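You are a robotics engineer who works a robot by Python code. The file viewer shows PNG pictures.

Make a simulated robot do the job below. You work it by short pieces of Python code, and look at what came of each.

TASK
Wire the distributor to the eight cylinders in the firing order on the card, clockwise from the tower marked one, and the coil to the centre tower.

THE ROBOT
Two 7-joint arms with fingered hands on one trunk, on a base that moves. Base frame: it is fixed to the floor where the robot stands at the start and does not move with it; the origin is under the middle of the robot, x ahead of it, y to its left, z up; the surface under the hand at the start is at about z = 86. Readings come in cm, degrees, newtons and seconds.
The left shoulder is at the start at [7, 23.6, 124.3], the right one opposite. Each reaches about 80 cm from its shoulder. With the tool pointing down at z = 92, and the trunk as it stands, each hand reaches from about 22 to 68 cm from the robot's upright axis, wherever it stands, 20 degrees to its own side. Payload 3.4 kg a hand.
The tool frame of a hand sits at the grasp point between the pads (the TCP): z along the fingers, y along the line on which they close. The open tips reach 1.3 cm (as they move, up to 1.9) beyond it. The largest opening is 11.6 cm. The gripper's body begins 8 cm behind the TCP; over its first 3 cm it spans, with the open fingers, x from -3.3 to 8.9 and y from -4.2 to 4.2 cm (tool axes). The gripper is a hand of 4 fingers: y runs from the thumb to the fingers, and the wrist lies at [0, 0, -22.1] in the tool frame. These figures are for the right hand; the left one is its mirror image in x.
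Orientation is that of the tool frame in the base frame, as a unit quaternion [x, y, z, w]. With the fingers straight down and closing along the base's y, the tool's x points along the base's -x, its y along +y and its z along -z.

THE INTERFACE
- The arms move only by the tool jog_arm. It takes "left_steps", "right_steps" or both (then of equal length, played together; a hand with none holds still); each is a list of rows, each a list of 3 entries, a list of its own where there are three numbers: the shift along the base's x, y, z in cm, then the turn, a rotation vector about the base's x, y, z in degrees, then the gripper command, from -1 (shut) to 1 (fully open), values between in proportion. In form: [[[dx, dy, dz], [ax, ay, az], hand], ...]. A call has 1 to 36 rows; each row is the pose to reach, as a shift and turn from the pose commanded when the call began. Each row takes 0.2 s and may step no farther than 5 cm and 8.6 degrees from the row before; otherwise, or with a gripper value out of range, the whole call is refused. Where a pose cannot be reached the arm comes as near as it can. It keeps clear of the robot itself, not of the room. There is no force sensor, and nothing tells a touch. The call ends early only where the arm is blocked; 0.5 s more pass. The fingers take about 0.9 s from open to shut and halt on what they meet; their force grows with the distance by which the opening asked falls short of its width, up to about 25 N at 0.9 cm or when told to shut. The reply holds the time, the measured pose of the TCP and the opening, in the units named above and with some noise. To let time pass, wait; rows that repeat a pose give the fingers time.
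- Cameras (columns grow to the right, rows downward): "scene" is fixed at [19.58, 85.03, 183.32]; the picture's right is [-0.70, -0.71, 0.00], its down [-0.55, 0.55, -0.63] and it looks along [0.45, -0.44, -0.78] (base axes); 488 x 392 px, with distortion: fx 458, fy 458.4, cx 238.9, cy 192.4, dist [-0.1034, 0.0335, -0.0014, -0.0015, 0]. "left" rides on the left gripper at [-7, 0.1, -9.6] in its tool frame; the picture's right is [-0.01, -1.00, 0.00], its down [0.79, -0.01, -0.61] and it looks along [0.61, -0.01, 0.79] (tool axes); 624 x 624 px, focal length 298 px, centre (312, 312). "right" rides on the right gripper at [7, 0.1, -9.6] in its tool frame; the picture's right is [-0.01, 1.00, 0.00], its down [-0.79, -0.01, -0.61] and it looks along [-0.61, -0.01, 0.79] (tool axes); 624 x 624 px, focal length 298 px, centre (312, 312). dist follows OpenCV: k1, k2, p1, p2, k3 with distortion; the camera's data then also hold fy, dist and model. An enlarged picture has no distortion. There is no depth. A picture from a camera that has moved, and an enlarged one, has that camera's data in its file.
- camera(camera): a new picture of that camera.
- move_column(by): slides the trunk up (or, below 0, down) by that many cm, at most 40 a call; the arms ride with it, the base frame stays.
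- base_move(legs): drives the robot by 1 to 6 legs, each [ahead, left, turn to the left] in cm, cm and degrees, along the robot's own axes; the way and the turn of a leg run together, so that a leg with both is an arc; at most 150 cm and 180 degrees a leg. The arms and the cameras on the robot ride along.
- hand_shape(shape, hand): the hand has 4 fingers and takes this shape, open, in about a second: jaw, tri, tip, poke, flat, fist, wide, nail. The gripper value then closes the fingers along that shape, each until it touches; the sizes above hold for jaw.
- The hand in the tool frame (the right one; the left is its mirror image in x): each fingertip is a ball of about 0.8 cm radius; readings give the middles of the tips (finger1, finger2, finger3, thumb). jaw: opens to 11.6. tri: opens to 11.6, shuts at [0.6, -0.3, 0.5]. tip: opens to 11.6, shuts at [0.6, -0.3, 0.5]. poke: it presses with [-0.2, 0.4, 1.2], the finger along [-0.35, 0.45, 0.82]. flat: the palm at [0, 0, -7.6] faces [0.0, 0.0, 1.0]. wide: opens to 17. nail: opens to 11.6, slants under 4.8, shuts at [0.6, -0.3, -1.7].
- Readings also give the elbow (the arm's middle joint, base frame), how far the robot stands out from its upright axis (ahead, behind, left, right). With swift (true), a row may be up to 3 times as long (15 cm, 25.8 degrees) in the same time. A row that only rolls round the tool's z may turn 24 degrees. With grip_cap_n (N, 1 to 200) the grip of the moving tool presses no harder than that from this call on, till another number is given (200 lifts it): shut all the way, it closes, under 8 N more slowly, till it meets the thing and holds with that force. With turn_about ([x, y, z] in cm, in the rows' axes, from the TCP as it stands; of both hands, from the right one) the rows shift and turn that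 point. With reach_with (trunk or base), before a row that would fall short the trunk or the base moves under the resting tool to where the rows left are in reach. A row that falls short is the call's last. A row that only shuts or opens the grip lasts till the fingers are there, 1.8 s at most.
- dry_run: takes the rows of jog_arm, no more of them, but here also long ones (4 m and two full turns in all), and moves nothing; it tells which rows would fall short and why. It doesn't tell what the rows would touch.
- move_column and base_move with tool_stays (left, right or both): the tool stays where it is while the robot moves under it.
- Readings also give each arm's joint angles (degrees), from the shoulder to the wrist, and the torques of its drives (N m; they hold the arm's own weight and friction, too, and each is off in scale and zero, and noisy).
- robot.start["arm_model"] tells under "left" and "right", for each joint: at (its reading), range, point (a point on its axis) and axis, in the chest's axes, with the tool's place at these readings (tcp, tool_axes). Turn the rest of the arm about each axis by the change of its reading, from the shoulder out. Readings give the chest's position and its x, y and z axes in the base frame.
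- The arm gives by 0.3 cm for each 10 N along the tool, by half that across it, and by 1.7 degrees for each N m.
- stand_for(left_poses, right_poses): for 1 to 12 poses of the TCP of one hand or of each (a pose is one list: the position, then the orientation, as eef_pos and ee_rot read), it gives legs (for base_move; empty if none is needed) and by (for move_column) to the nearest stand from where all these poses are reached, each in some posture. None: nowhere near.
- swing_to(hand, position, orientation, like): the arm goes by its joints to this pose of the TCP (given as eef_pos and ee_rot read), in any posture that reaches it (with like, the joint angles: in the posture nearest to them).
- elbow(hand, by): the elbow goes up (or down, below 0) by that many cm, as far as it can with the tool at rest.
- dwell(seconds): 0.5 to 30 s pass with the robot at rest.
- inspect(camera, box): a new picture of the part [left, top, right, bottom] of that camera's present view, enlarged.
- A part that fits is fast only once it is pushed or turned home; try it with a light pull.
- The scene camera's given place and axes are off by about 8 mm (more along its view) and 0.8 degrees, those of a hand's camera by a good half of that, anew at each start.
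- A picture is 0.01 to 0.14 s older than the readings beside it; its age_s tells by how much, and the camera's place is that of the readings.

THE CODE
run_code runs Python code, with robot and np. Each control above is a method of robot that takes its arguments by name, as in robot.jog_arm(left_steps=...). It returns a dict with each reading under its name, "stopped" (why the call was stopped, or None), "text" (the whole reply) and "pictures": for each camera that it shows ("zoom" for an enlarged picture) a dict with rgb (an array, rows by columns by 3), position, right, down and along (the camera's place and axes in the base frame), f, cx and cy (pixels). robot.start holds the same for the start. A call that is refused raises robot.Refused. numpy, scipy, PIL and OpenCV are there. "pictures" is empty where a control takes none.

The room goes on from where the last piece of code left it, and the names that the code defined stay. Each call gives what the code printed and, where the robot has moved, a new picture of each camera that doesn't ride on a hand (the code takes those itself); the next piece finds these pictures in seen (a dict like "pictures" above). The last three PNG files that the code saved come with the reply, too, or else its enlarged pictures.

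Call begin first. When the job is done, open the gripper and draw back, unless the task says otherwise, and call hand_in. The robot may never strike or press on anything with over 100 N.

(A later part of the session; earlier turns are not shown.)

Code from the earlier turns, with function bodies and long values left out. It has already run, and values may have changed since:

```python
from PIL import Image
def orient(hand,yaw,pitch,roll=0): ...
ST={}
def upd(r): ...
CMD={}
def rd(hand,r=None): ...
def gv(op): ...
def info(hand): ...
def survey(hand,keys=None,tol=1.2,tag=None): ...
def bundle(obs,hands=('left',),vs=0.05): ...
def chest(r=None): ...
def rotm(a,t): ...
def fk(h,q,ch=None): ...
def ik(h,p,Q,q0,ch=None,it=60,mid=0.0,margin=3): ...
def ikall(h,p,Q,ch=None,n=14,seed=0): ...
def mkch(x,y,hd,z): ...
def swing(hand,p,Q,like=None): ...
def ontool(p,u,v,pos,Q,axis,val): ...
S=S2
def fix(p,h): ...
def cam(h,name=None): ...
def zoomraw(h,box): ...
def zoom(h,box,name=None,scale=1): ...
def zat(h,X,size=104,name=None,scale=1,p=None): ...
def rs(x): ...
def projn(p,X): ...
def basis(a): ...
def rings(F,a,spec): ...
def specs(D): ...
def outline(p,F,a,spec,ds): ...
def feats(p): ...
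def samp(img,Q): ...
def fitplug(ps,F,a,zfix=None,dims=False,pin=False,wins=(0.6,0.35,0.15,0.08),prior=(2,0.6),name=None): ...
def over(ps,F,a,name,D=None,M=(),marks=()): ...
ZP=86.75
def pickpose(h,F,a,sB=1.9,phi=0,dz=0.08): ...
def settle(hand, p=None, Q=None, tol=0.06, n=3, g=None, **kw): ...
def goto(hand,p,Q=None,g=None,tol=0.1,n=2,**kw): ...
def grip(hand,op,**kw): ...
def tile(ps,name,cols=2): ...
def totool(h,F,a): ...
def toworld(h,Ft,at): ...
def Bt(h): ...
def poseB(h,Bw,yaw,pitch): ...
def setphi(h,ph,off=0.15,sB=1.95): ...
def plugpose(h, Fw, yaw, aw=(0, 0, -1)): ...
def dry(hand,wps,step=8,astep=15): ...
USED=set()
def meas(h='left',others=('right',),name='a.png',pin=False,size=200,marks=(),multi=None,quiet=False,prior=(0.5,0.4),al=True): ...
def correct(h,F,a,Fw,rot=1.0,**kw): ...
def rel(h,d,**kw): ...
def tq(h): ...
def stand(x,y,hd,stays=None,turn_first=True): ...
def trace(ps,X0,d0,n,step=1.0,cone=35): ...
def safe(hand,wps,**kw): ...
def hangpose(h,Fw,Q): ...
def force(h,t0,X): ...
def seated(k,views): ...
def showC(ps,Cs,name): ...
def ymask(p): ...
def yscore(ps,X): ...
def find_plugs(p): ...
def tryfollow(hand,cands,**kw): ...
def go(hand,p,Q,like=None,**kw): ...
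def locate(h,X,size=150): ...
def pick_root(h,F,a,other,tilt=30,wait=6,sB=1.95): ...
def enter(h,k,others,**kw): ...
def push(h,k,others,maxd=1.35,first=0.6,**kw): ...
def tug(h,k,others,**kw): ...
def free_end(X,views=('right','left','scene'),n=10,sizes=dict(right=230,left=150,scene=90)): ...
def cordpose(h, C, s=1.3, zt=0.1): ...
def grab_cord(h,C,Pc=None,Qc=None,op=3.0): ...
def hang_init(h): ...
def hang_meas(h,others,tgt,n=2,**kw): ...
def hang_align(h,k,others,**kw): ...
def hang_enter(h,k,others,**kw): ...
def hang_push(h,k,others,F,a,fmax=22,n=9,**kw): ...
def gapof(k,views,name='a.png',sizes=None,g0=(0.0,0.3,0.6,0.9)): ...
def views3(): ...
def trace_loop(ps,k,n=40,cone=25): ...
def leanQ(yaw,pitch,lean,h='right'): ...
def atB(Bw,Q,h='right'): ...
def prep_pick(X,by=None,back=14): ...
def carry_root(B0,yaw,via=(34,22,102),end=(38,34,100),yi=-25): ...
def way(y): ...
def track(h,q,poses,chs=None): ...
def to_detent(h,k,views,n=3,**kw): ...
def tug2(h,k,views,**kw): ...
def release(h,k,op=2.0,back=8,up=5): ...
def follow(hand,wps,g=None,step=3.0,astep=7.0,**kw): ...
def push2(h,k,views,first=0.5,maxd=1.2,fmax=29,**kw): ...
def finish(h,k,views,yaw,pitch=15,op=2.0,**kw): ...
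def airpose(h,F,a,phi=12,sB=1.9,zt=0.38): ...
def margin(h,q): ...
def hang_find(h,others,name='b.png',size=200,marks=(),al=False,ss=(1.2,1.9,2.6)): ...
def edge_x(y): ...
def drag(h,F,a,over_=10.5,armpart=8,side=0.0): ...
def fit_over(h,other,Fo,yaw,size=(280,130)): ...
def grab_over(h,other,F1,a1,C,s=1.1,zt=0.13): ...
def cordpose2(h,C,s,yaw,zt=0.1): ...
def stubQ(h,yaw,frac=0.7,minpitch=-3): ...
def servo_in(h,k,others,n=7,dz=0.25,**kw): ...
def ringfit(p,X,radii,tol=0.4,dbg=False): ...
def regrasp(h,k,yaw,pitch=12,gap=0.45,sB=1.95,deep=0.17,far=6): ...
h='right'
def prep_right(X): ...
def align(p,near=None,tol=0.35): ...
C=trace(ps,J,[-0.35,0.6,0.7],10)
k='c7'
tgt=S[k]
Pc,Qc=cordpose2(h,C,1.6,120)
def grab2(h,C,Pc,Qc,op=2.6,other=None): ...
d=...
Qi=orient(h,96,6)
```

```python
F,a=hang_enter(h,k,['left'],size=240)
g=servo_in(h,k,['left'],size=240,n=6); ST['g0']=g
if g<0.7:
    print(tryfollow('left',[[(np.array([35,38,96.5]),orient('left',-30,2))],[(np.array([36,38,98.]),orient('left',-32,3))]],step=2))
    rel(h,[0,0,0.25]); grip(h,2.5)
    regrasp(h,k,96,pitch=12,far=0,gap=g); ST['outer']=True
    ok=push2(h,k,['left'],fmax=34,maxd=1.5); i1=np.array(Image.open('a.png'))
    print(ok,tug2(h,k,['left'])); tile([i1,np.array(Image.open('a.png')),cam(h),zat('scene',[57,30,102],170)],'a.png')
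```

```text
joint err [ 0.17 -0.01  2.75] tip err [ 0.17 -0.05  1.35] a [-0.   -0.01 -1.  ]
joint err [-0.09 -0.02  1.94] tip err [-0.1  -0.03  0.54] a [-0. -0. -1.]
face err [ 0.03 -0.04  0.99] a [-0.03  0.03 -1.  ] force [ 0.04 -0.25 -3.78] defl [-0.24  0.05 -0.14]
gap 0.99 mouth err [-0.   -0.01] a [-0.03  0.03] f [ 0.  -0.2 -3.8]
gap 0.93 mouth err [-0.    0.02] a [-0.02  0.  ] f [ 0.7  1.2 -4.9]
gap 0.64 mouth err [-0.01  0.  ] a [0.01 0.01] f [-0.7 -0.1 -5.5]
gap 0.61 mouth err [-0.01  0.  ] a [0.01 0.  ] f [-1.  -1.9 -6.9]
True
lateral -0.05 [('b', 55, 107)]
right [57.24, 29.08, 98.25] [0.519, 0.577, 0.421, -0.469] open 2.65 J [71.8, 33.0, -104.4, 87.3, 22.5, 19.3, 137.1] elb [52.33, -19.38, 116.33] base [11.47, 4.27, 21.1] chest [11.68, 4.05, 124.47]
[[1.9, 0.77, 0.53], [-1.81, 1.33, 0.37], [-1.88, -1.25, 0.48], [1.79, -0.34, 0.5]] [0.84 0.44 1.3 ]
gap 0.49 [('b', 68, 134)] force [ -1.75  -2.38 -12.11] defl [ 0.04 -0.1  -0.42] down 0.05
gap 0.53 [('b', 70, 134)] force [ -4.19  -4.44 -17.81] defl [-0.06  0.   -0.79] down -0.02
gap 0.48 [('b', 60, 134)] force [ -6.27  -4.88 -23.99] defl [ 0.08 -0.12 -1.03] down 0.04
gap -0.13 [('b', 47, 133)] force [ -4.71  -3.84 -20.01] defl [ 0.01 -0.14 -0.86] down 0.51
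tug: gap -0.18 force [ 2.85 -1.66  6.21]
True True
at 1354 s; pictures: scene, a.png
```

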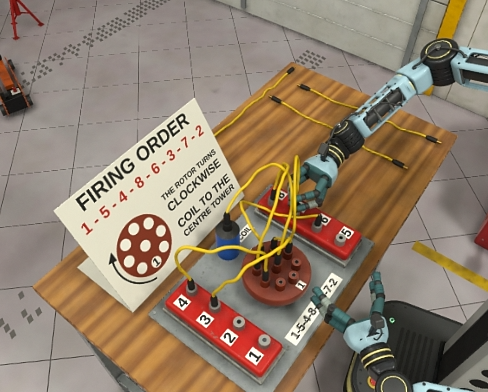

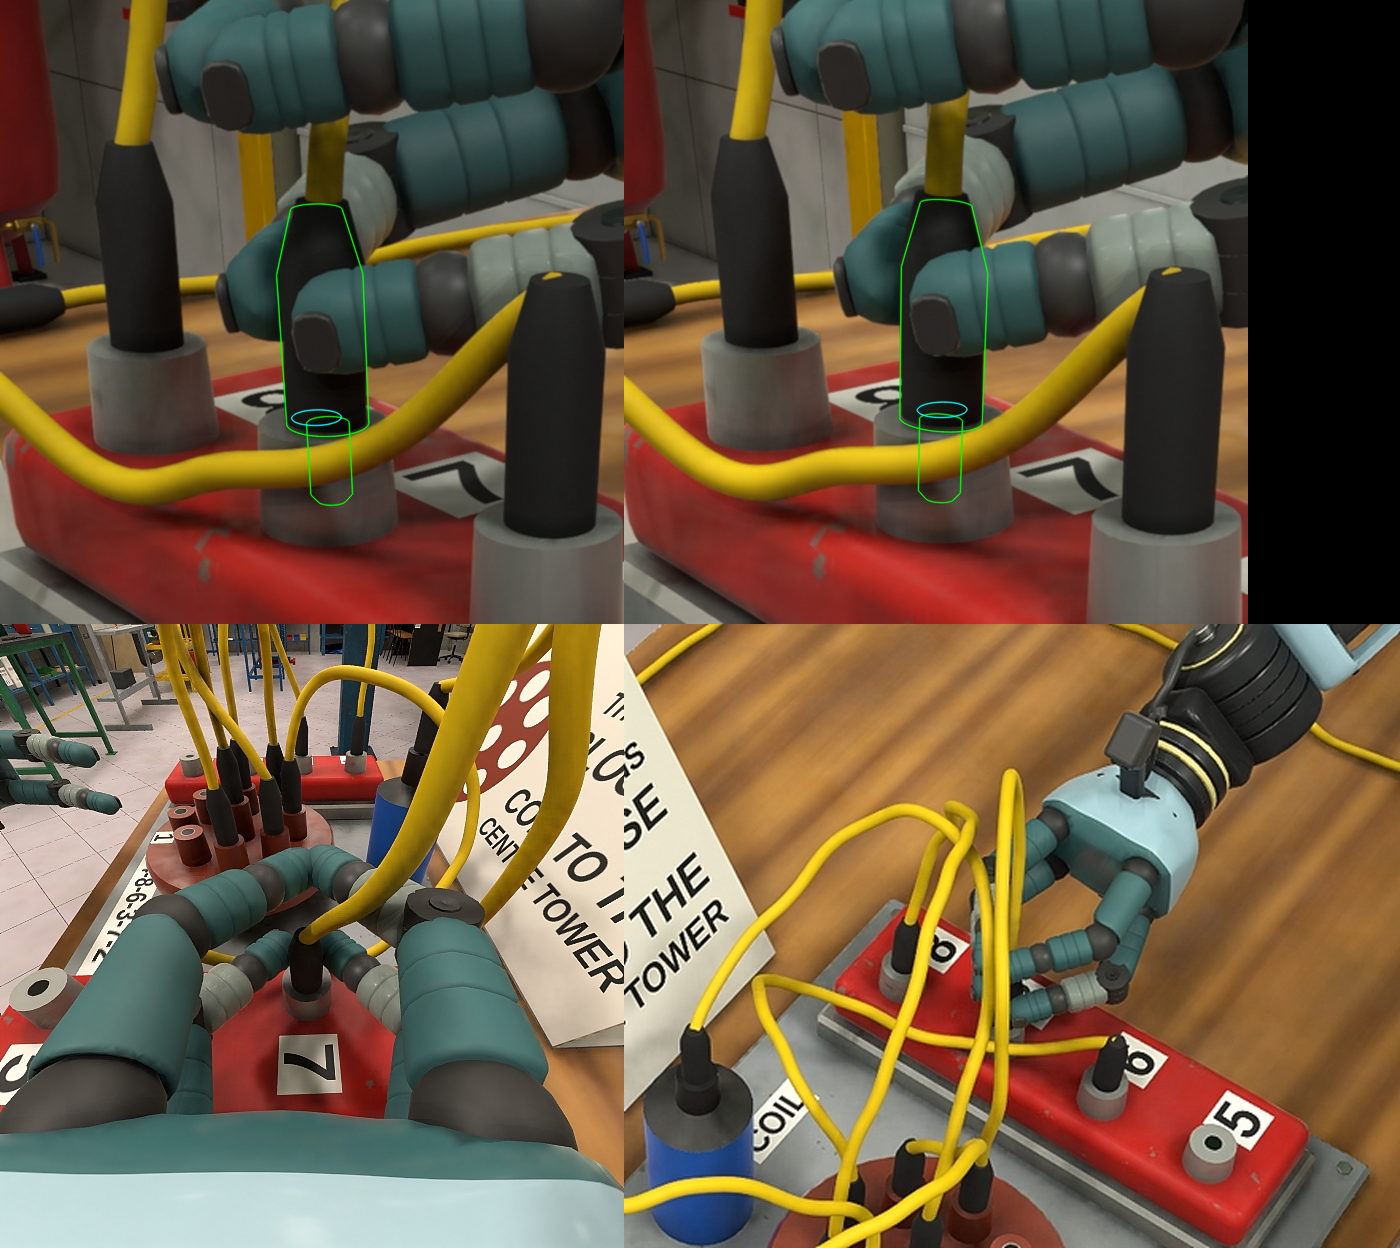

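```python
USED.add(k); grip(h,6.0); p,Q=CMD[h]; d=Q.apply([0,0,-1])
safe(h,[(p+2.5*d,Q)],step=0.6); grip(h,10); v1=[cam(h),zat('scene',[57,28,102],170)]
safe(h,[(p+6*d+[1,0,-0.5],Q)],step=0.6); upd(robot.dwell(seconds=1)); v2=[cam(h),zat('scene',[57,28,102],170)]
tile(v1+v2,'a.png')
```

```text
at 1361 s; pictures: scene, a.png
```

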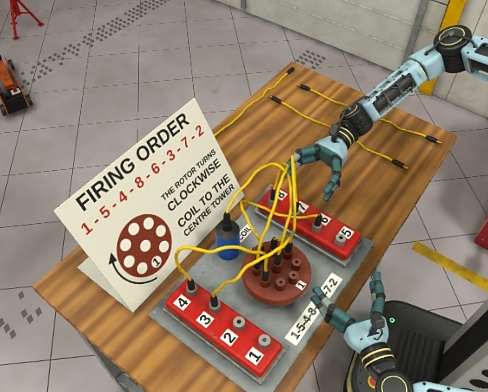

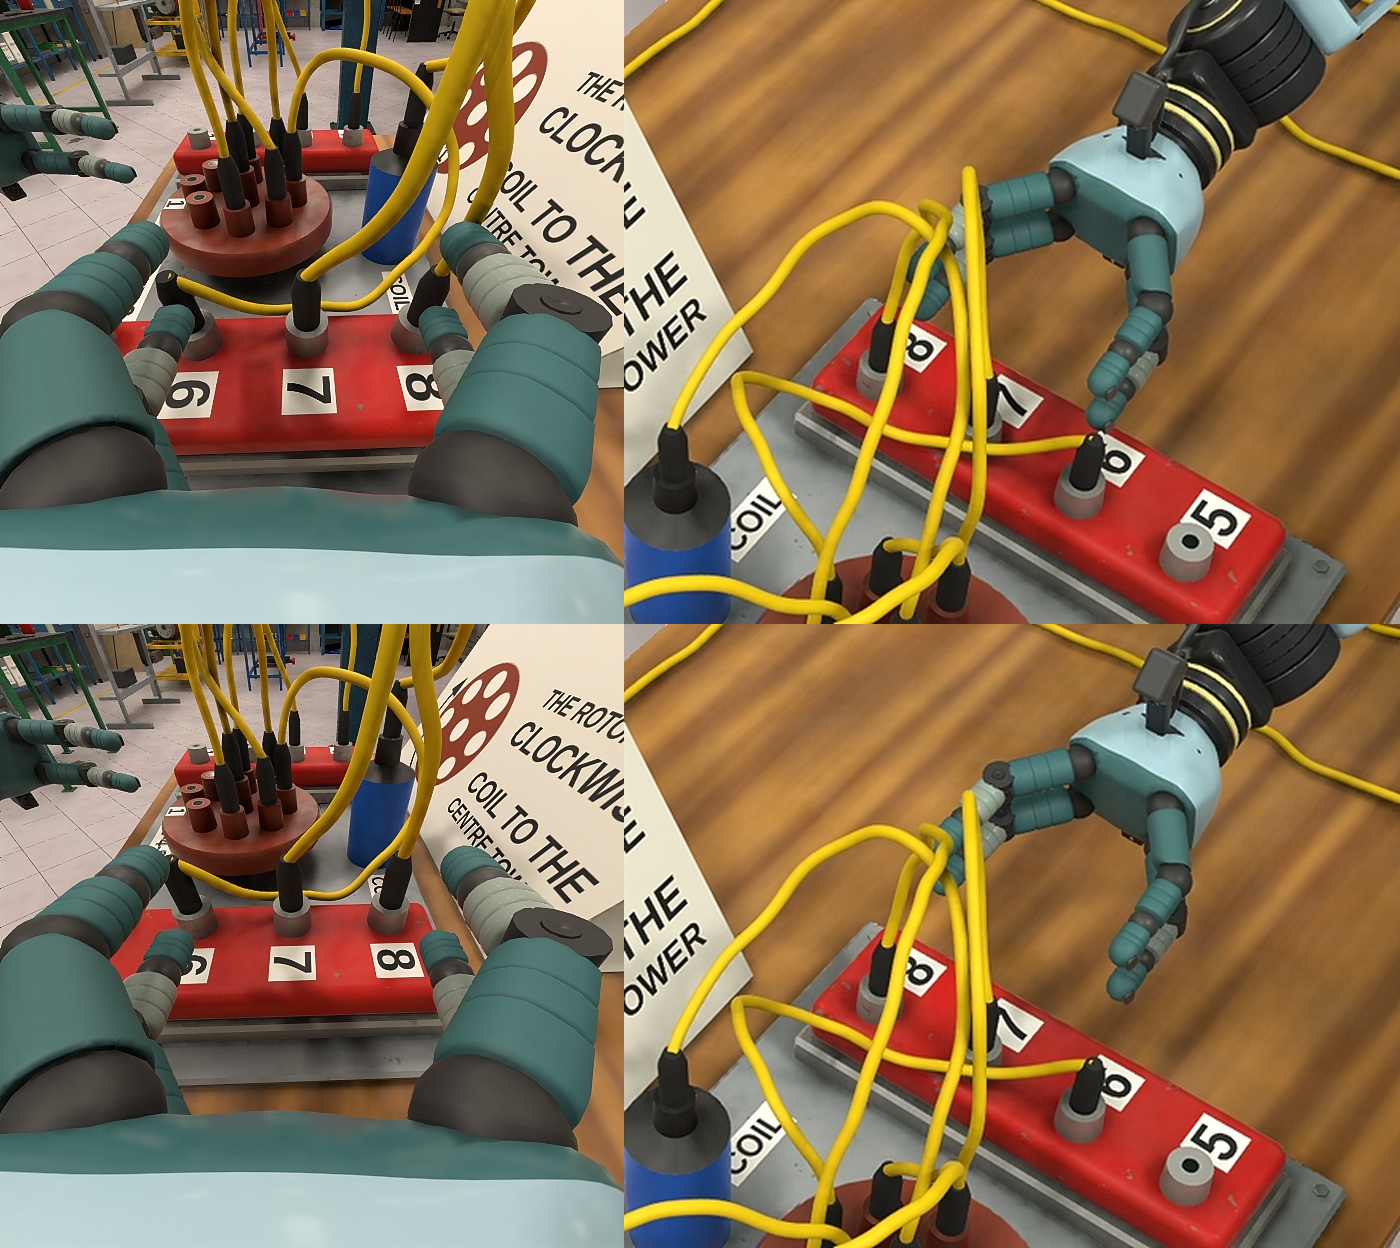

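```python
safe(h,[(np.array([60,12,102.]),orient(h,90,15)),(np.array([58,2,105.]),orient(h,70,20))],step=2)
print('c7',gapof('c7',['left'],name='t.png')); ST['k']=None; ST['outer']=False
safe('left',[(np.array([35,41,104.]),orient('left',-35,8))],step=2); grip(h,2.4)
stand(-24,-2,21); stand(-24,0,0); info('left'); info('right')
```

```text
c7 (np.float64(0.014336850740576779), [('b', 129, 133)])
base [-24.13, -2.41, 20.9] L [-0.34, 34.58, 103.92] R [22.86, -4.22, 104.87]
base [-23.63, -0.04, 0.0] L [11.39, 26.09, 103.89] R [19.0, -18.54, 105.06]
left [11.39, 26.09, 103.89] [0.354, 0.667, -0.309, 0.578] open 11.59 J [-46.6, 34.3, 34.7, 125.2, 127.0, -60.0, 6.0] elb [-31.02, 40.39, 108.62] base [-23.63, -0.04, 0.0] chest [-23.85, -0.04, 125.05]
right [19.0, -18.54, 105.06] [0.746, 0.341, 0.521, -0.239] open 2.35 J [78.7, 96.0, -107.2, 134.6, -15.8, 6.6, 173.4] elb [-17.52, -51.17, 124.15] base [-23.63, -0.04, 0.0] chest [-23.85, -0.04, 125.05]
at 1373 s; pictures: scene, t.png
```

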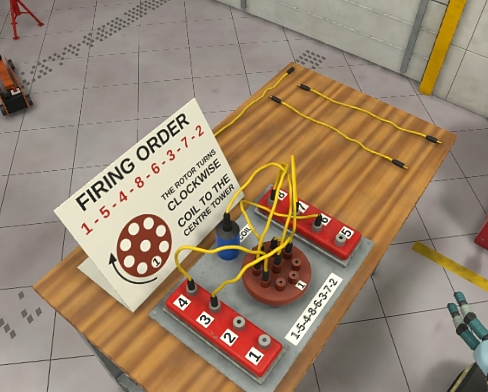

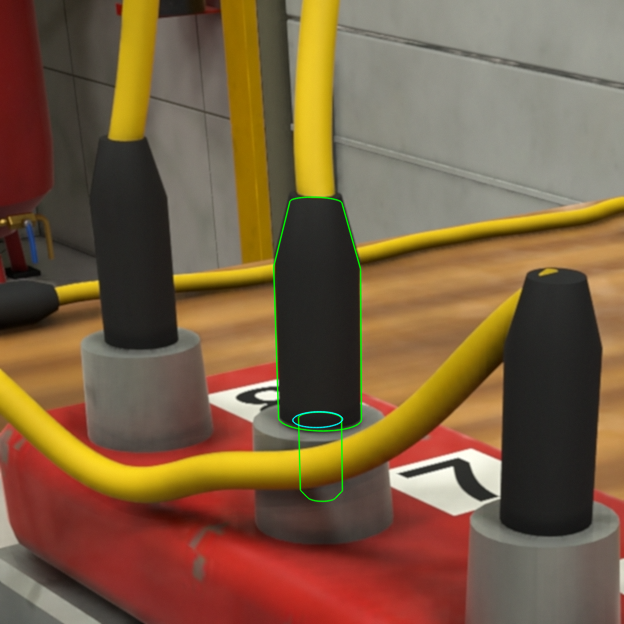

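```python
swing('right',[27,-9,101],orient('right',15,32),like=[25,25,-50,115,-5,-65,140])
F1,a1=prep_right([49.0,-9.72,ZP])
Fo,yaw=drag(h,F1,a1,side=3)
rel(h,[0,0,-1.0],step=0.4); grip(h,3.0); upd(robot.dwell(seconds=1))
safe(h,[(Fo+[3.5,0.4,1.5],orient(h,yaw,65)),(Fo+[2.5,0.3,1.0],orient(h,yaw,50))],step=1,astep=5); info(h)
F1,a1,C,ps=fit_over(h,'left',Fo,yaw); print(C.round(2))
```

```text
right [27.12, -9.05, 100.93] [0.867, 0.113, 0.48, -0.063] open 2.31 J [25.9, 40.5, -50.9, 128.8, 3.4, -68.3, 142.1] elb [-5.64, -39.54, 106.07] base [-23.64, -0.04, 0.0] chest [-23.78, -0.21, 125.1]
base [-4.5, 2.37, 0.2] L [37.92, 20.22, 105.99] R [49.64, -9.75, 98.15]
right [49.64, -9.75, 98.15] [0.995, 0.069, 0.07, -0.005] open 2.31 J [65.7, 29.1, -66.1, 87.9, 62.6, -94.2, 133.8] elb [26.07, -32.15, 115.81] base [-4.5, 2.37, 0.2] chest [-4.21, 2.27, 125.19]
plug [48.89 -9.62 86.75] head -173.9 1.0
refit [48.71 -9.62 86.75] [-0.99 -0.11  0.  ] [('b', 111, 121)]
at [-0.08  0.13  0.14] [-0.59  1.55 -6.05]
[[1.81, 1.02, 0.48], [-1.88, 1.28, 0.44], [-2.0, -1.03, 0.36], [1.82, -0.97, 0.5]]
[[1.81, 1.02, 0.48], [-1.88, 1.28, 0.44], [-2.0, -1.03, 0.36], [1.82, -0.97, 0.5]]
base [-15.19, 0.83, -0.2] L [27.04, 18.53, 105.91] R [32.98, -8.84, 87.55]
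[[1.81, 1.02, 0.48], [-1.88, 1.28, 0.44], [-2.0, -1.03, 0.36], [1.82, -0.97, 0.5]] dragged 19.191868772734736 of 18.982441322305082
right [31.57, -8.89, 87.91] [0.938, 0.05, 0.343, -0.018] open 3.07 J [35.9, 40.6, -73.4, 117.5, 7.8, -73.4, 161.0] elb [5.54, -38.77, 107.44] base [-15.19, 0.83, -0.2] chest [-15.2, 0.86, 125.19]
plug [31.51 -8.24 79.27] [-0.7  -0.1  -0.71] [('b', 48, 114), ('b', 114, 114)]
[[33.95 -7.89 81.74]
 [34.82 -7.95 82.24]
 [35.58 -7.94 82.9 ]
 [36.34 -7.89 83.53]
 [37.09 -7.83 84.19]
 [37.87 -7.76 84.82]
 [38.65 -7.71 85.44]
 [39.48 -7.64 86.  ]
 [40.3  -7.51 86.56]]
at 1401 s; pictures: scene, b.png, t.png, a.png
```

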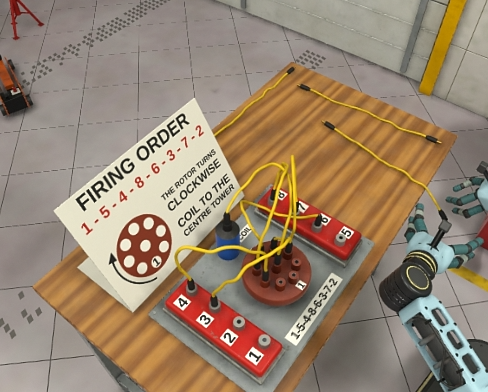

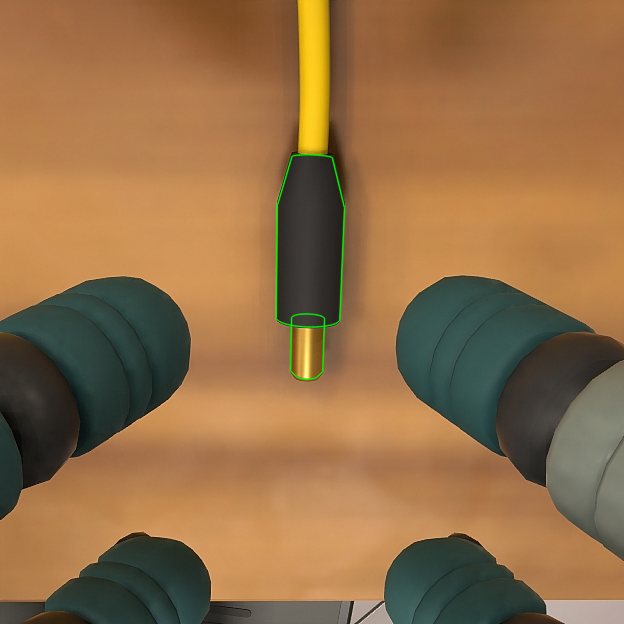

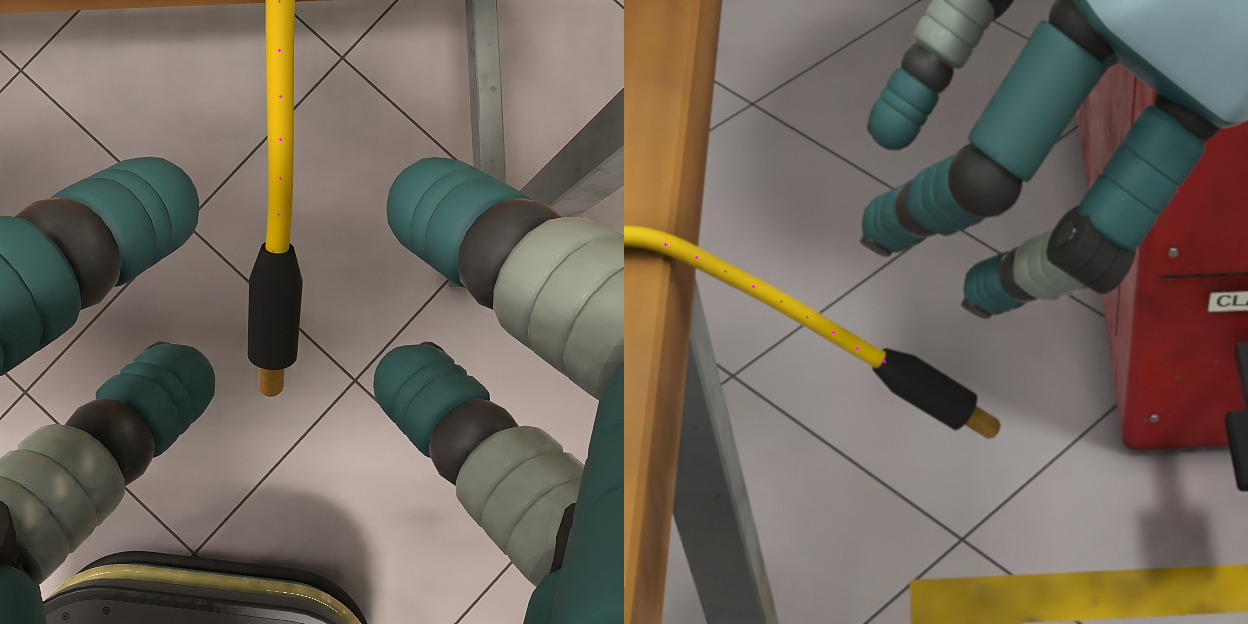

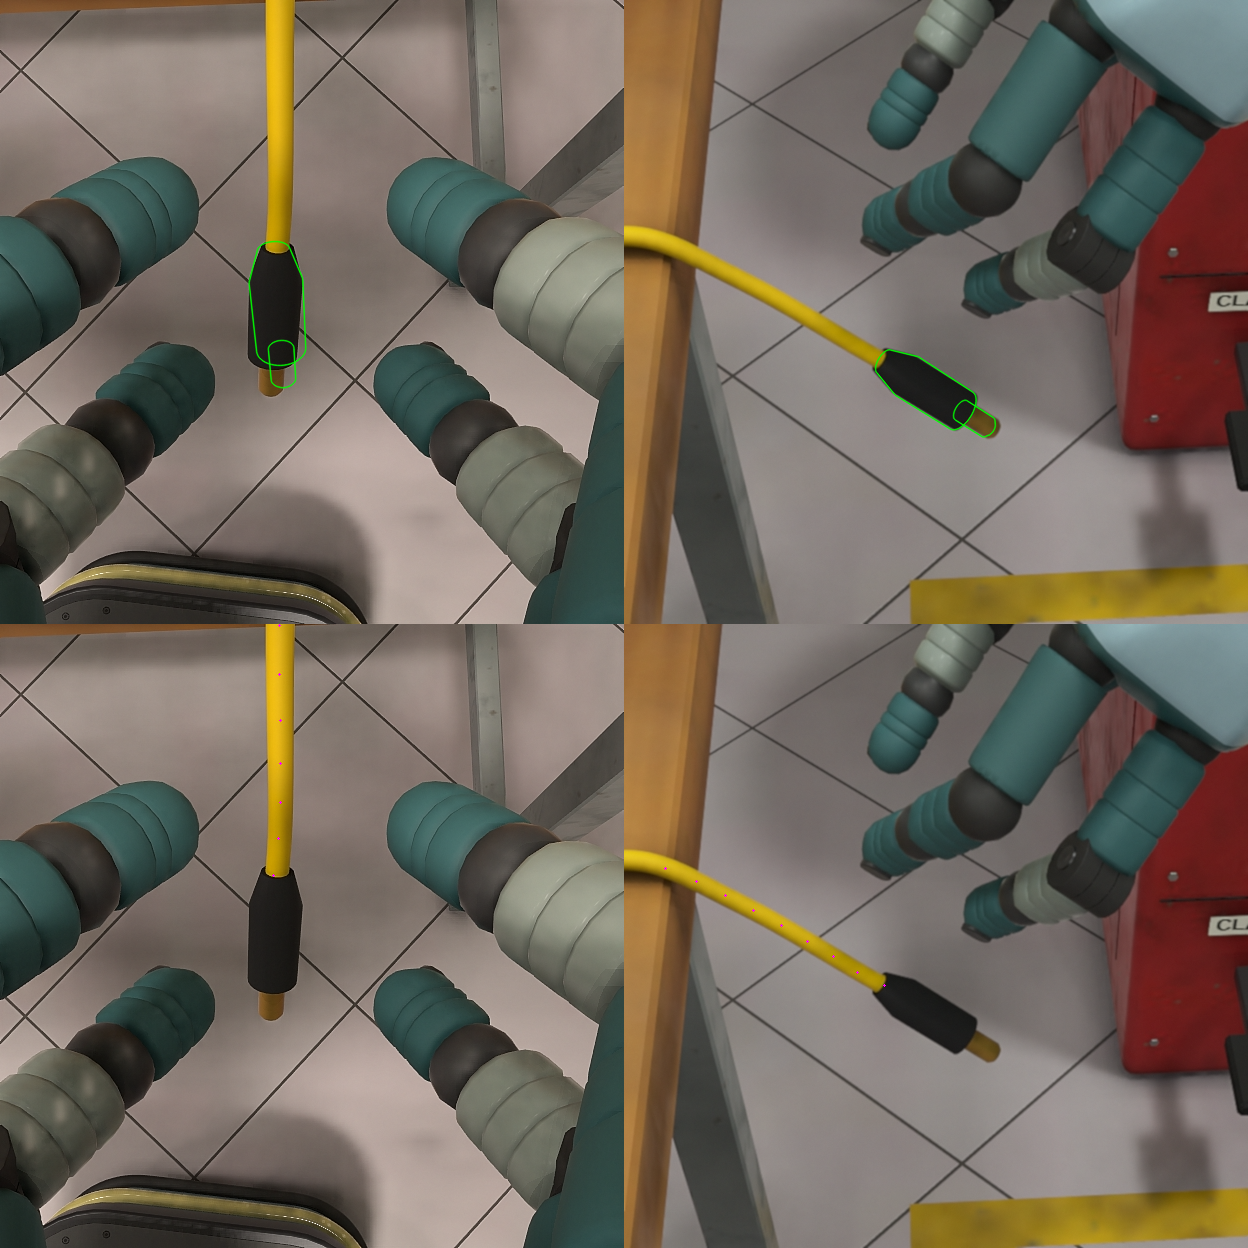

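```python
a=C[1]-C[4]; a/=np.linalg.norm(a); F1,a1,q=fitplug(ps,C[0]+3.5*a,a,wins=(0.5,0.25,0.1),prior=(1,0.3)); print(F1,a1,q)
C=trace(ps,F1-3.5*a1,-a1,8,cone=20)
grab_over(h,'left',F1,a1,C)
safe(h,[(np.array([35,-5,97.]),orient(h,10,35))],step=1.5,astep=4)
go('left',[26,40,106],orient('left',-35,10))
safe(h,[(np.array([34,5,105.]),orient(h,22,12)),(np.array([35,17,106.5]),orient(h,32,2))],step=1.5,astep=4)
stand(-11,20,3,stays='right')
print(tryfollow('left',[[(np.array([x,54,101.]),orient('left',-40,4))] for x in (30,31.5)],step=2))
k='T8'; tgt=S[k]; yi=28; ST['k']=k; ST['outer']=False
safe(h,[plugpose(h,[39,32,99],yi)],step=1.0,astep=4)
meas(h,['left'],al=False,name='b.png',size=260); info(h)
tile([cam('right'),cam('left'),zat('scene',[48,34,102],190)],'a.png')
```

```text
[31.35 -8.   79.48] [-0.77 -0.01 -0.63] [('b', 108, 120), ('b', 112, 121)]
cord yaw 4 pitch 51
err in tool [0.01 0.09 0.03]
[[1.94, 0.94, 0.65], [-1.94, 0.83, 0.53], [-1.91, -0.92, 0.64], [1.97, -0.83, 0.52]]
STOPPED: stopped in row 2 (right hand): the arm was blocked; the commanded pose is now the measured one
OFF right 2.92 0.5 stopped in row 2 (right hand): the arm was blocked; the commanded pose is now the measured one ['stopped in row 2 (right hand): the arm was blocked; the commanded pose is now the measured one']
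right [36.35, -8.03, 83.78] [0.94, 0.03, 0.339, -0.008] open 0.0 J [30.0, 29.3, -64.8, 100.2, 4.1, -67.7, 153.8] elb [5.23, -34.35, 104.03] base [-15.19, 0.83, -0.2] chest [-15.04, 0.86, 125.15]
[[1.85, 0.78, 0.57], [-1.94, 0.83, 0.53], [-1.89, -0.8, 0.54], [1.97, -0.83, 0.52]]
F [31.47 -8.77 79.65] a [-0.79 -0.19 -0.58] tool [-6.42  0.41  0.04] phi -3.5 side 7.6 [('b', 95, 114), ('b', 85, 119)] [None, None]
STOPPED: stopped in leg 2: the robot was blocked; the commanded pose is now the measured one
base [-10.98, 19.21, 3.0] L [27.48, 60.63, 106.08] R [35.26, 17.27, 106.33]
time_s: 1423.2
left_eef_pos: [27.48, 60.63, 106.08]
left_ee_rot: [0.211, 0.737, -0.175, 0.618]
left_opening: 11.59
left_shape: jaw
left_fingertips: [[-1.85, 6.61, 0.49], [1.9, 6.65, 0.48], [1.92, -6.58, 0.57], [-1.94, -6.63, 0.48]]
left_joint angles: [-43.5, 37.0, 45.3, 115.6, 125.8, -51.6, 14.9]
left_joint torques: [0.14, 6.2, 4.36, 3.06, 0.6, 0.31, -0.03]
left_elbow: [-19.42, 60.39, 108.61]
right_eef_pos: [35.26, 17.27, 106.33]
right_ee_rot: [0.692, 0.199, 0.667, -0.194]
right_opening: 0.0
right_shape: jaw
right_fingertips: [[1.85, 0.78, 0.57], [-1.94, 0.83, 0.53], [-1.89, -0.8, 0.54], [1.97, -0.83, 0.52]]
right_joint angles: [6.1, 44.5, -48.1, 133.7, -38.6, -34.5, 160.1]
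right_joint torques: [7.68, 2.38, 3.66, 6.61, -0.69, 0.25, 0.04]
right_elbow: [2.08, -21.14, 104.46]
trunk travel left (down, up): [-75.9, 18.1]
robot x, y, heading: [-10.98, 19.21, 3.0]
stands out: [48.4, 26.3, 57.5, 48.6]
chest position: [-11.26, 19.33, 125.28]
chest axes: [[0.9985, 0.0556, -0.0009], [-0.0556, 0.9985, -0.0007], [0.0009, 0.0008, 1.0]]
stopped in leg 2: the robot was blocked; the commanded pose is now the measured one
True
F [38.88 32.12 98.69] a [ 0.    0.02 -1.  ] tool [-6.48  0.35  0.01] phi -3.3 side 6.8 [('b', 71, 113), ('b', 133, 139)] [None, None]
right [38.74, 31.47, 105.15] [0.674, 0.117, 0.696, -0.219] open 0.0 J [-1.7, -3.9, -43.0, 105.2, -59.3, -21.5, 149.6] elb [-1.95, -0.02, 98.23] base [-10.98, 19.21, 3.0] chest [-11.2, 19.53, 125.19]
at 1428 s; pictures: scene, b.png, a.png
```

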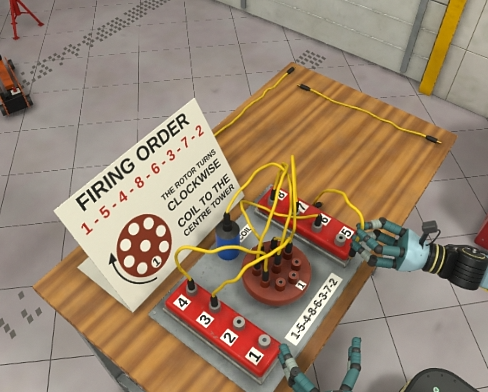

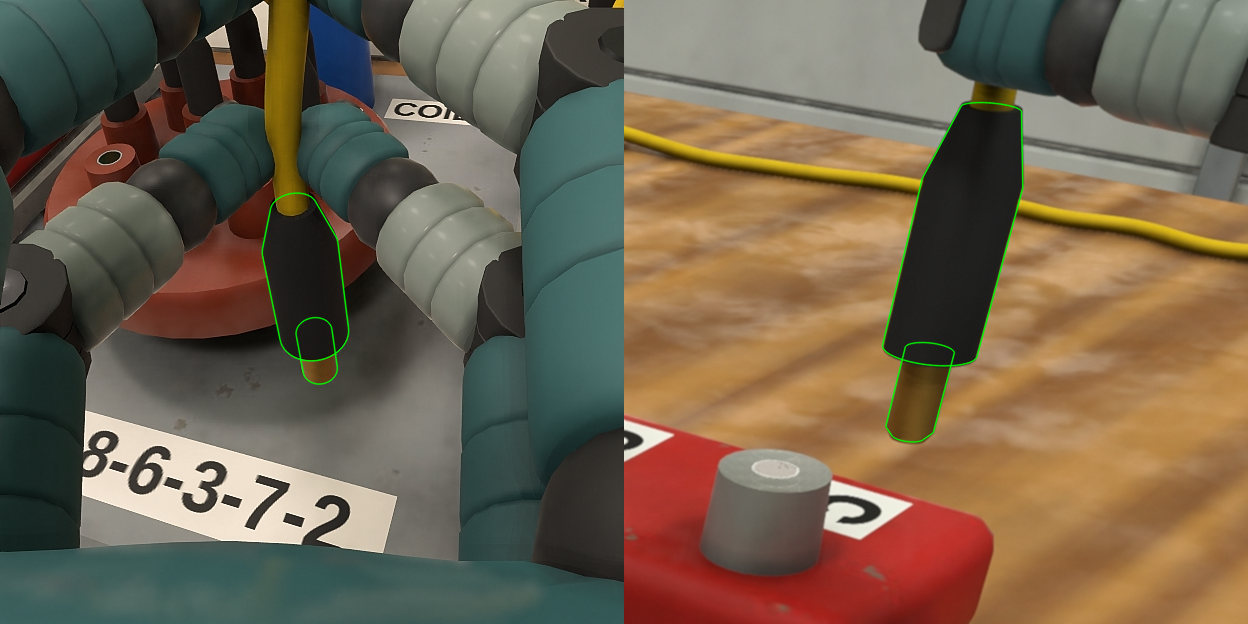

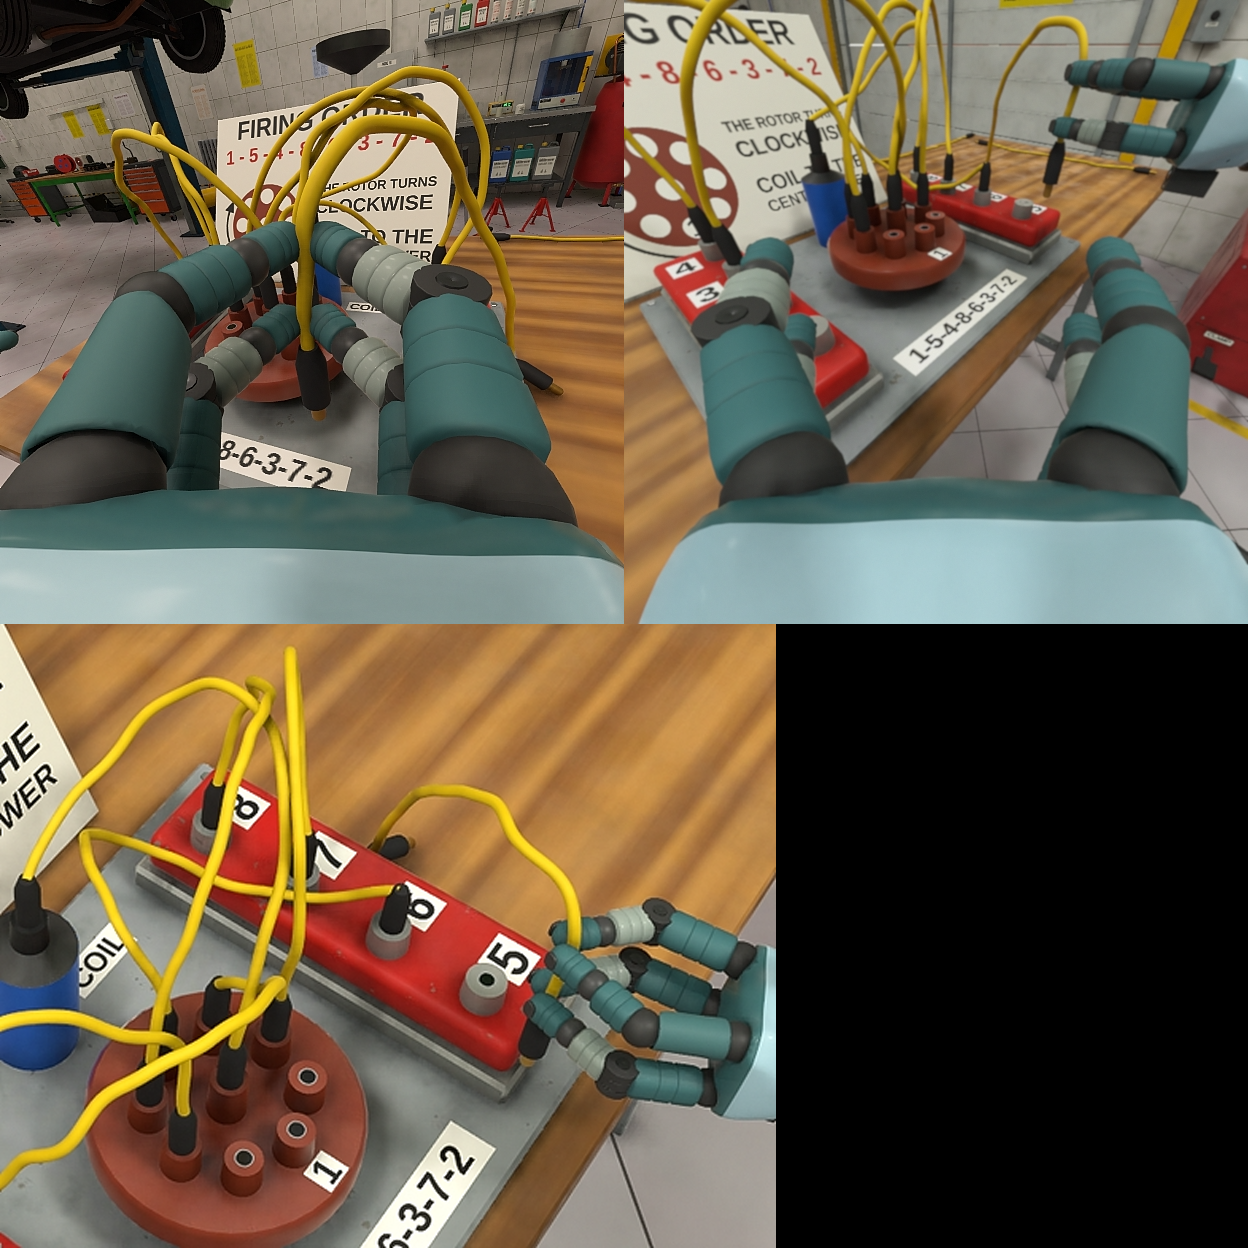

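```python
print(dry(h,[plugpose(h,tgt+[0,0,2.4],yi),plugpose(h,tgt+[0,0,0.3],yi)]))
safe(h,[plugpose(h,[43.5,37.5,97.6],yi),plugpose(h,tgt+[0,0,2.4],yi)],step=0.7,astep=3); info(h)
meas(h,['left'],marks=[tgt],size=240,name='b.png'); print(ST['r'][h+'_fingertips'])
tile([cam('right'),cam('left'),zat('scene',[50,34,102],170)],'a.png')
```

```text
right hand would fall short: row 2, 3 (row 2: the arm would meet the robot's body; short by 3.4 cm and 0.0 degrees; another posture of the arm reaches the last pose; with reach_with the robot looks for a place from which the rows are in reach)
Traceback (most recent call last):
  File "code203", line 3, in <module>
    safe(h,[plugpose(h,[43.5,37.5,97.6],yi),plugpose(h,tgt+[0,0,2.4],yi)],step=0.7,astep=3); info(h)
    ~~~~^^^^^^^^^^^^^^^^^^^^^^^^^^^^^^^^^^^^^^^^^^^^^^^^^^^^^^^^^^^^^^^^^^^^^^^^^^^^^^^^^^^
  File "code42", line 5, in safe
    if 'every row' not in d: raise RuntimeError(d)
                             ^^^^^^^^^^^^^^^^^^^^^
RuntimeError: right hand would fall short: row 2 (row 2: the arm would meet the robot's body; short by 4.2 cm and 0.0 degrees; another posture of the arm reaches the last pose; with reach_with the robot looks for a place from which the rows are in reach)
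at 1428 s; pictures: scene
```

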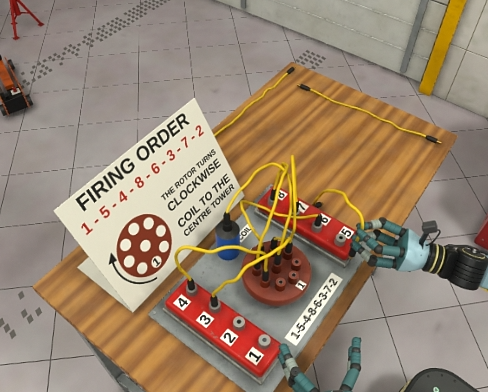

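```python
stand(-12,28,4,stays='both'); info(h); info('left')
print(dry(h,[plugpose(h,tgt+[0,0,2.4],yi),plugpose(h,tgt+[0,0,0.3],yi)]))
safe(h,[plugpose(h,[43.5,37.5,97.6],yi),plugpose(h,tgt+[0,0,2.4],yi)],step=0.7,astep=3); info(h)
meas(h,['left'],marks=[tgt],size=240,name='b.png'); print(ST['r'][h+'_fingertips'])
tile([cam('right'),cam('left'),zat('scene',[50,34,102],170)],'a.png')
```

```text
base [-12.37, 28.18, 3.2] L [29.91, 54.11, 100.82] R [38.72, 31.47, 105.23]
right [38.72, 31.47, 105.23] [0.674, 0.117, 0.696, -0.219] open 0.0 J [-3.2, 11.8, -37.0, 116.3, -44.8, -20.2, 147.3] elb [-2.94, 0.82, 98.02] base [-12.37, 28.18, 3.2] chest [-12.12, 28.12, 125.26]
left [29.91, 54.11, 100.82] [0.249, 0.689, -0.23, 0.641] open 11.59 J [-32.8, 31.7, 16.1, 119.9, 117.9, -39.9, 5.8] elb [-17.37, 66.71, 104.45] base [-12.37, 28.18, 3.2] chest [-12.12, 28.12, 125.26]
every row is in reach
right [47.19, 39.2, 103.61] [0.676, 0.125, 0.693, -0.218] open 0.0 J [11.6, -7.0, -34.0, 87.8, -51.2, -12.7, 147.7] elb [3.47, 10.27, 99.51] base [-12.37, 28.17, 3.2] chest [-11.95, 28.16, 125.21]
F [47.27 39.83 96.99] a [-0.01  0.03 -1.  ] tool [-6.65  0.29 -0.  ] phi -2.8 side 5.3 [('b', 82, 113), ('b', 84, 132)] [(13.6, [-0.16, -0.05]), (14.0, [-0.01, 0.07])]
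[[1.85, 0.78, 0.57], [-1.94, 0.83, 0.53], [-1.89, -0.8, 0.54], [1.97, -0.83, 0.52]]
at 1435 s; pictures: scene, b.png, a.png
```

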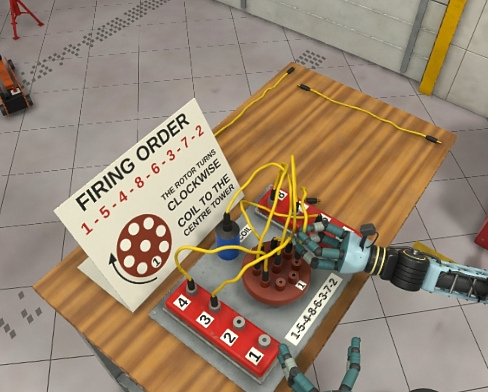

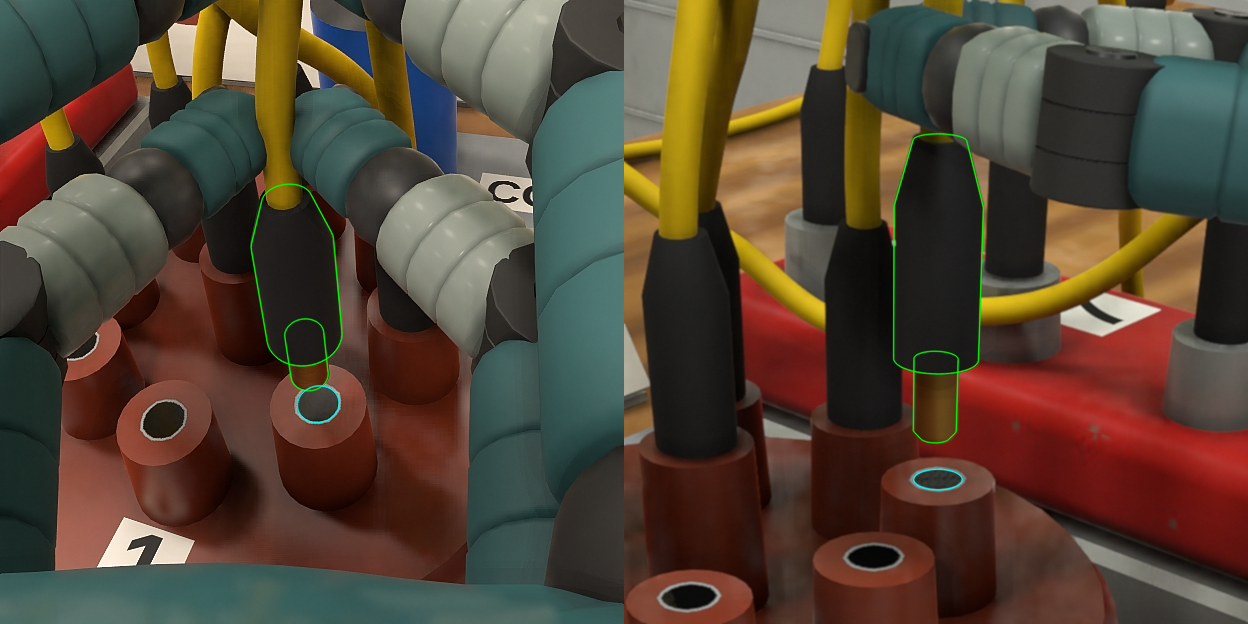

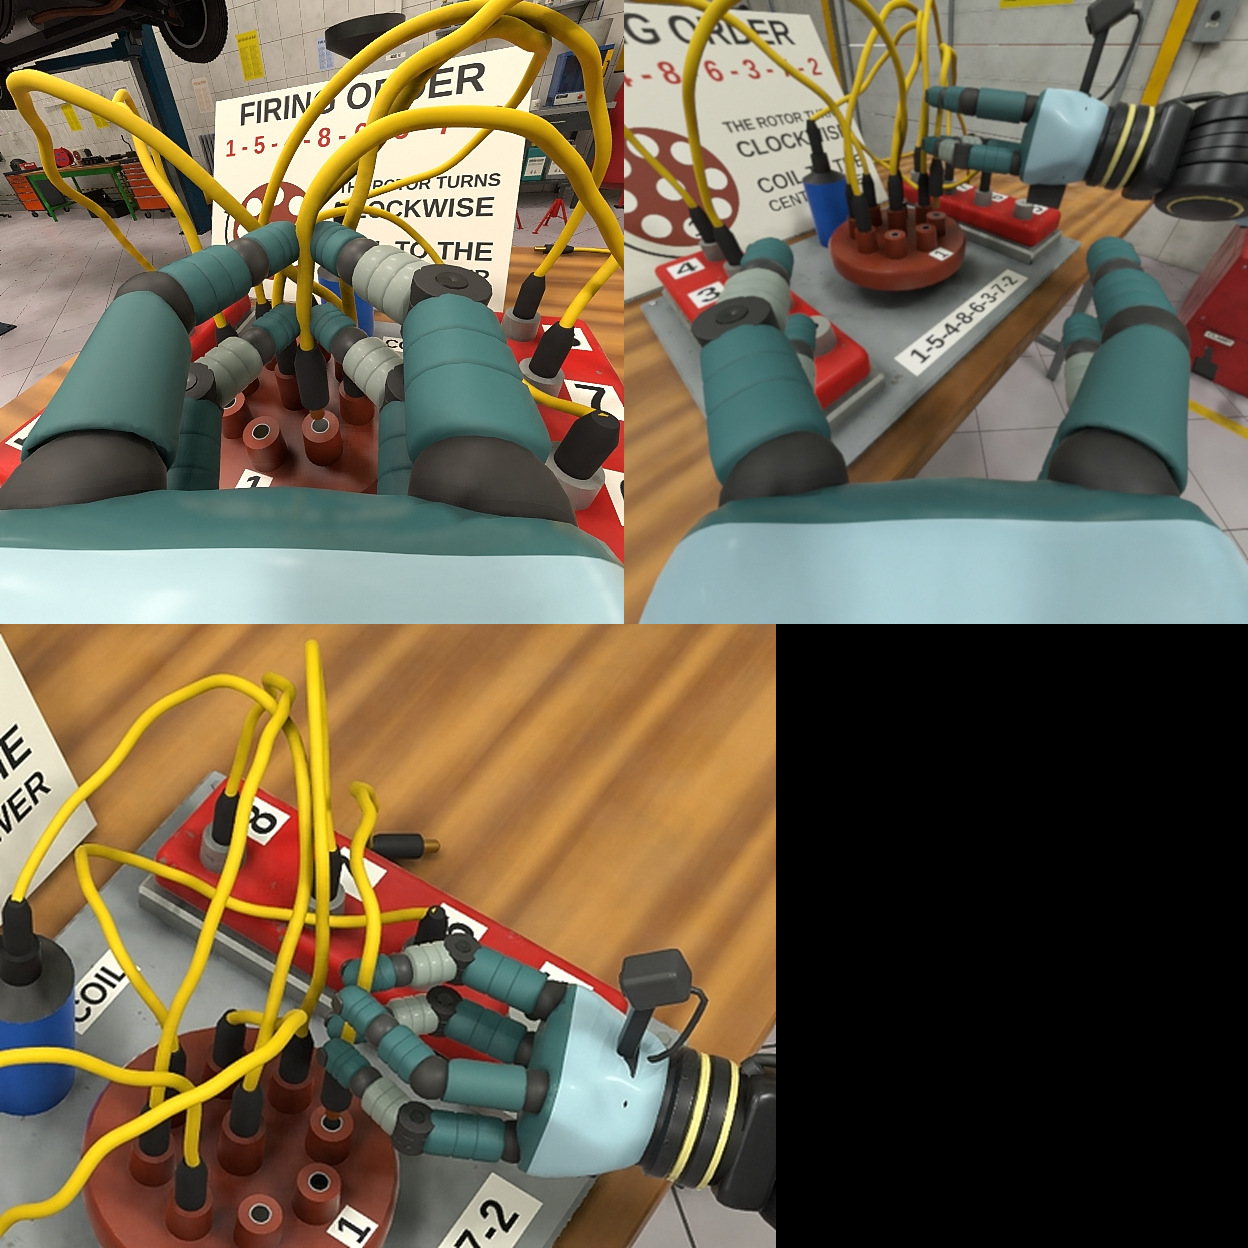

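```python
import inspect as _ins
print(h,k,tgt,ST['F'],ST['r']['robot x, y, heading'])
enter(h,k,['left'],size=240)
g=to_detent(h,k,['left']); ST['g0']=g
```

```text
right T8 [47.27 39.79 94.76] (array([47.27, 39.83, 96.99]), array([-0.01,  0.03, -1.  ])) [-12.37, 28.17, 3.2]
tip err [0.06 0.05 0.41] a [ 0. -0. -1.]
face err [-0.02  0.01  1.07] a [ 0.01 -0.   -1.  ] force [ 0.94  0.51 -2.97] defl [ 0.    0.12 -0.22]
gap 0.66 [('b', 72, 129)] [ 0.55  0.04 -3.76]
gap 0.59 [('b', 69, 129)] [ 0.45 -0.21 -7.53]
at 1440 s; pictures: scene, a.png
```

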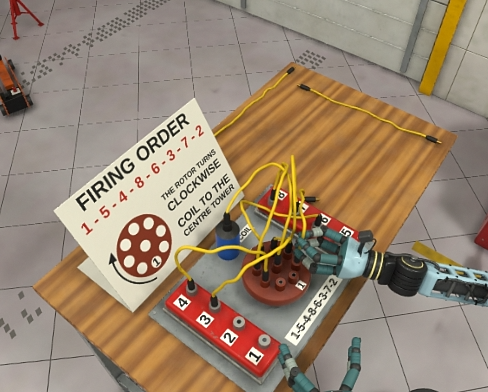

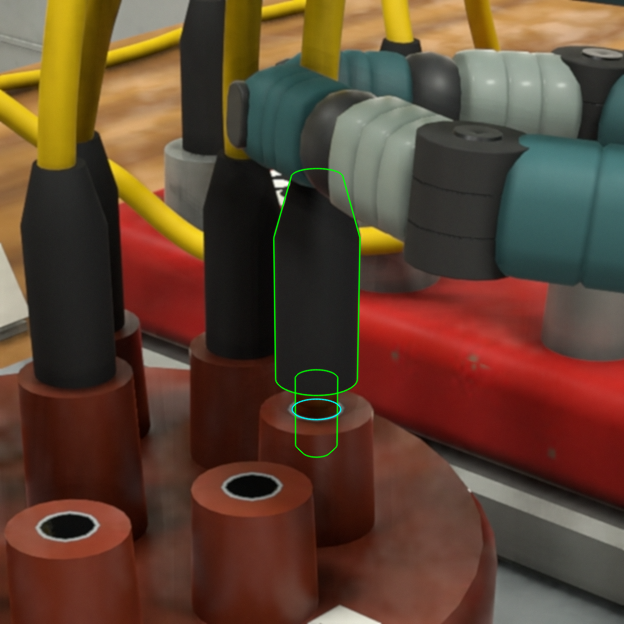

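```python
rel(h,[0,0,0.25]); grip(h,2.2)
regrasp(h,k,28,pitch=12,far=0,gap=g); ST['outer']=True
ok=push2(h,k,['left'],fmax=32,maxd=1.4); print(ok)
```

```text
lateral 0.01 [('b', 92, 108)]
right [47.33, 39.75, 99.29] [0.755, 0.187, 0.611, -0.151] open 2.32 J [24.8, 4.1, -49.8, 87.5, -27.9, -34.0, 139.9] elb [8.92, 5.83, 100.75] base [-12.37, 28.17, 3.2] chest [-12.02, 28.14, 125.2]
[[1.91, 0.58, 0.66], [-1.85, 1.16, 0.42], [-1.85, -1.28, 0.41], [1.87, -0.35, 0.49]] [ 0.91  0.55 -0.78]
gap 0.57 [('b', 44, 129)] force [ 0.33  1.49 -8.74] defl [-0.11 -0.04 -0.42] down 0.10
gap 0.46 [('b', 45, 129)] force [ -0.14   3.19 -14.33] defl [-0.17  0.01 -0.57] down 0.25
gap 0.38 [('b', 43, 129)] force [ -0.93   3.92 -18.15] defl [-0.06  0.   -0.81] down 0.31
gap -0.00 [('b', 42, 128)] force [ -0.1    2.13 -14.34] defl [-0.07 -0.15 -0.67] down 0.75
True
at 1450 s; pictures: scene, a.png
```

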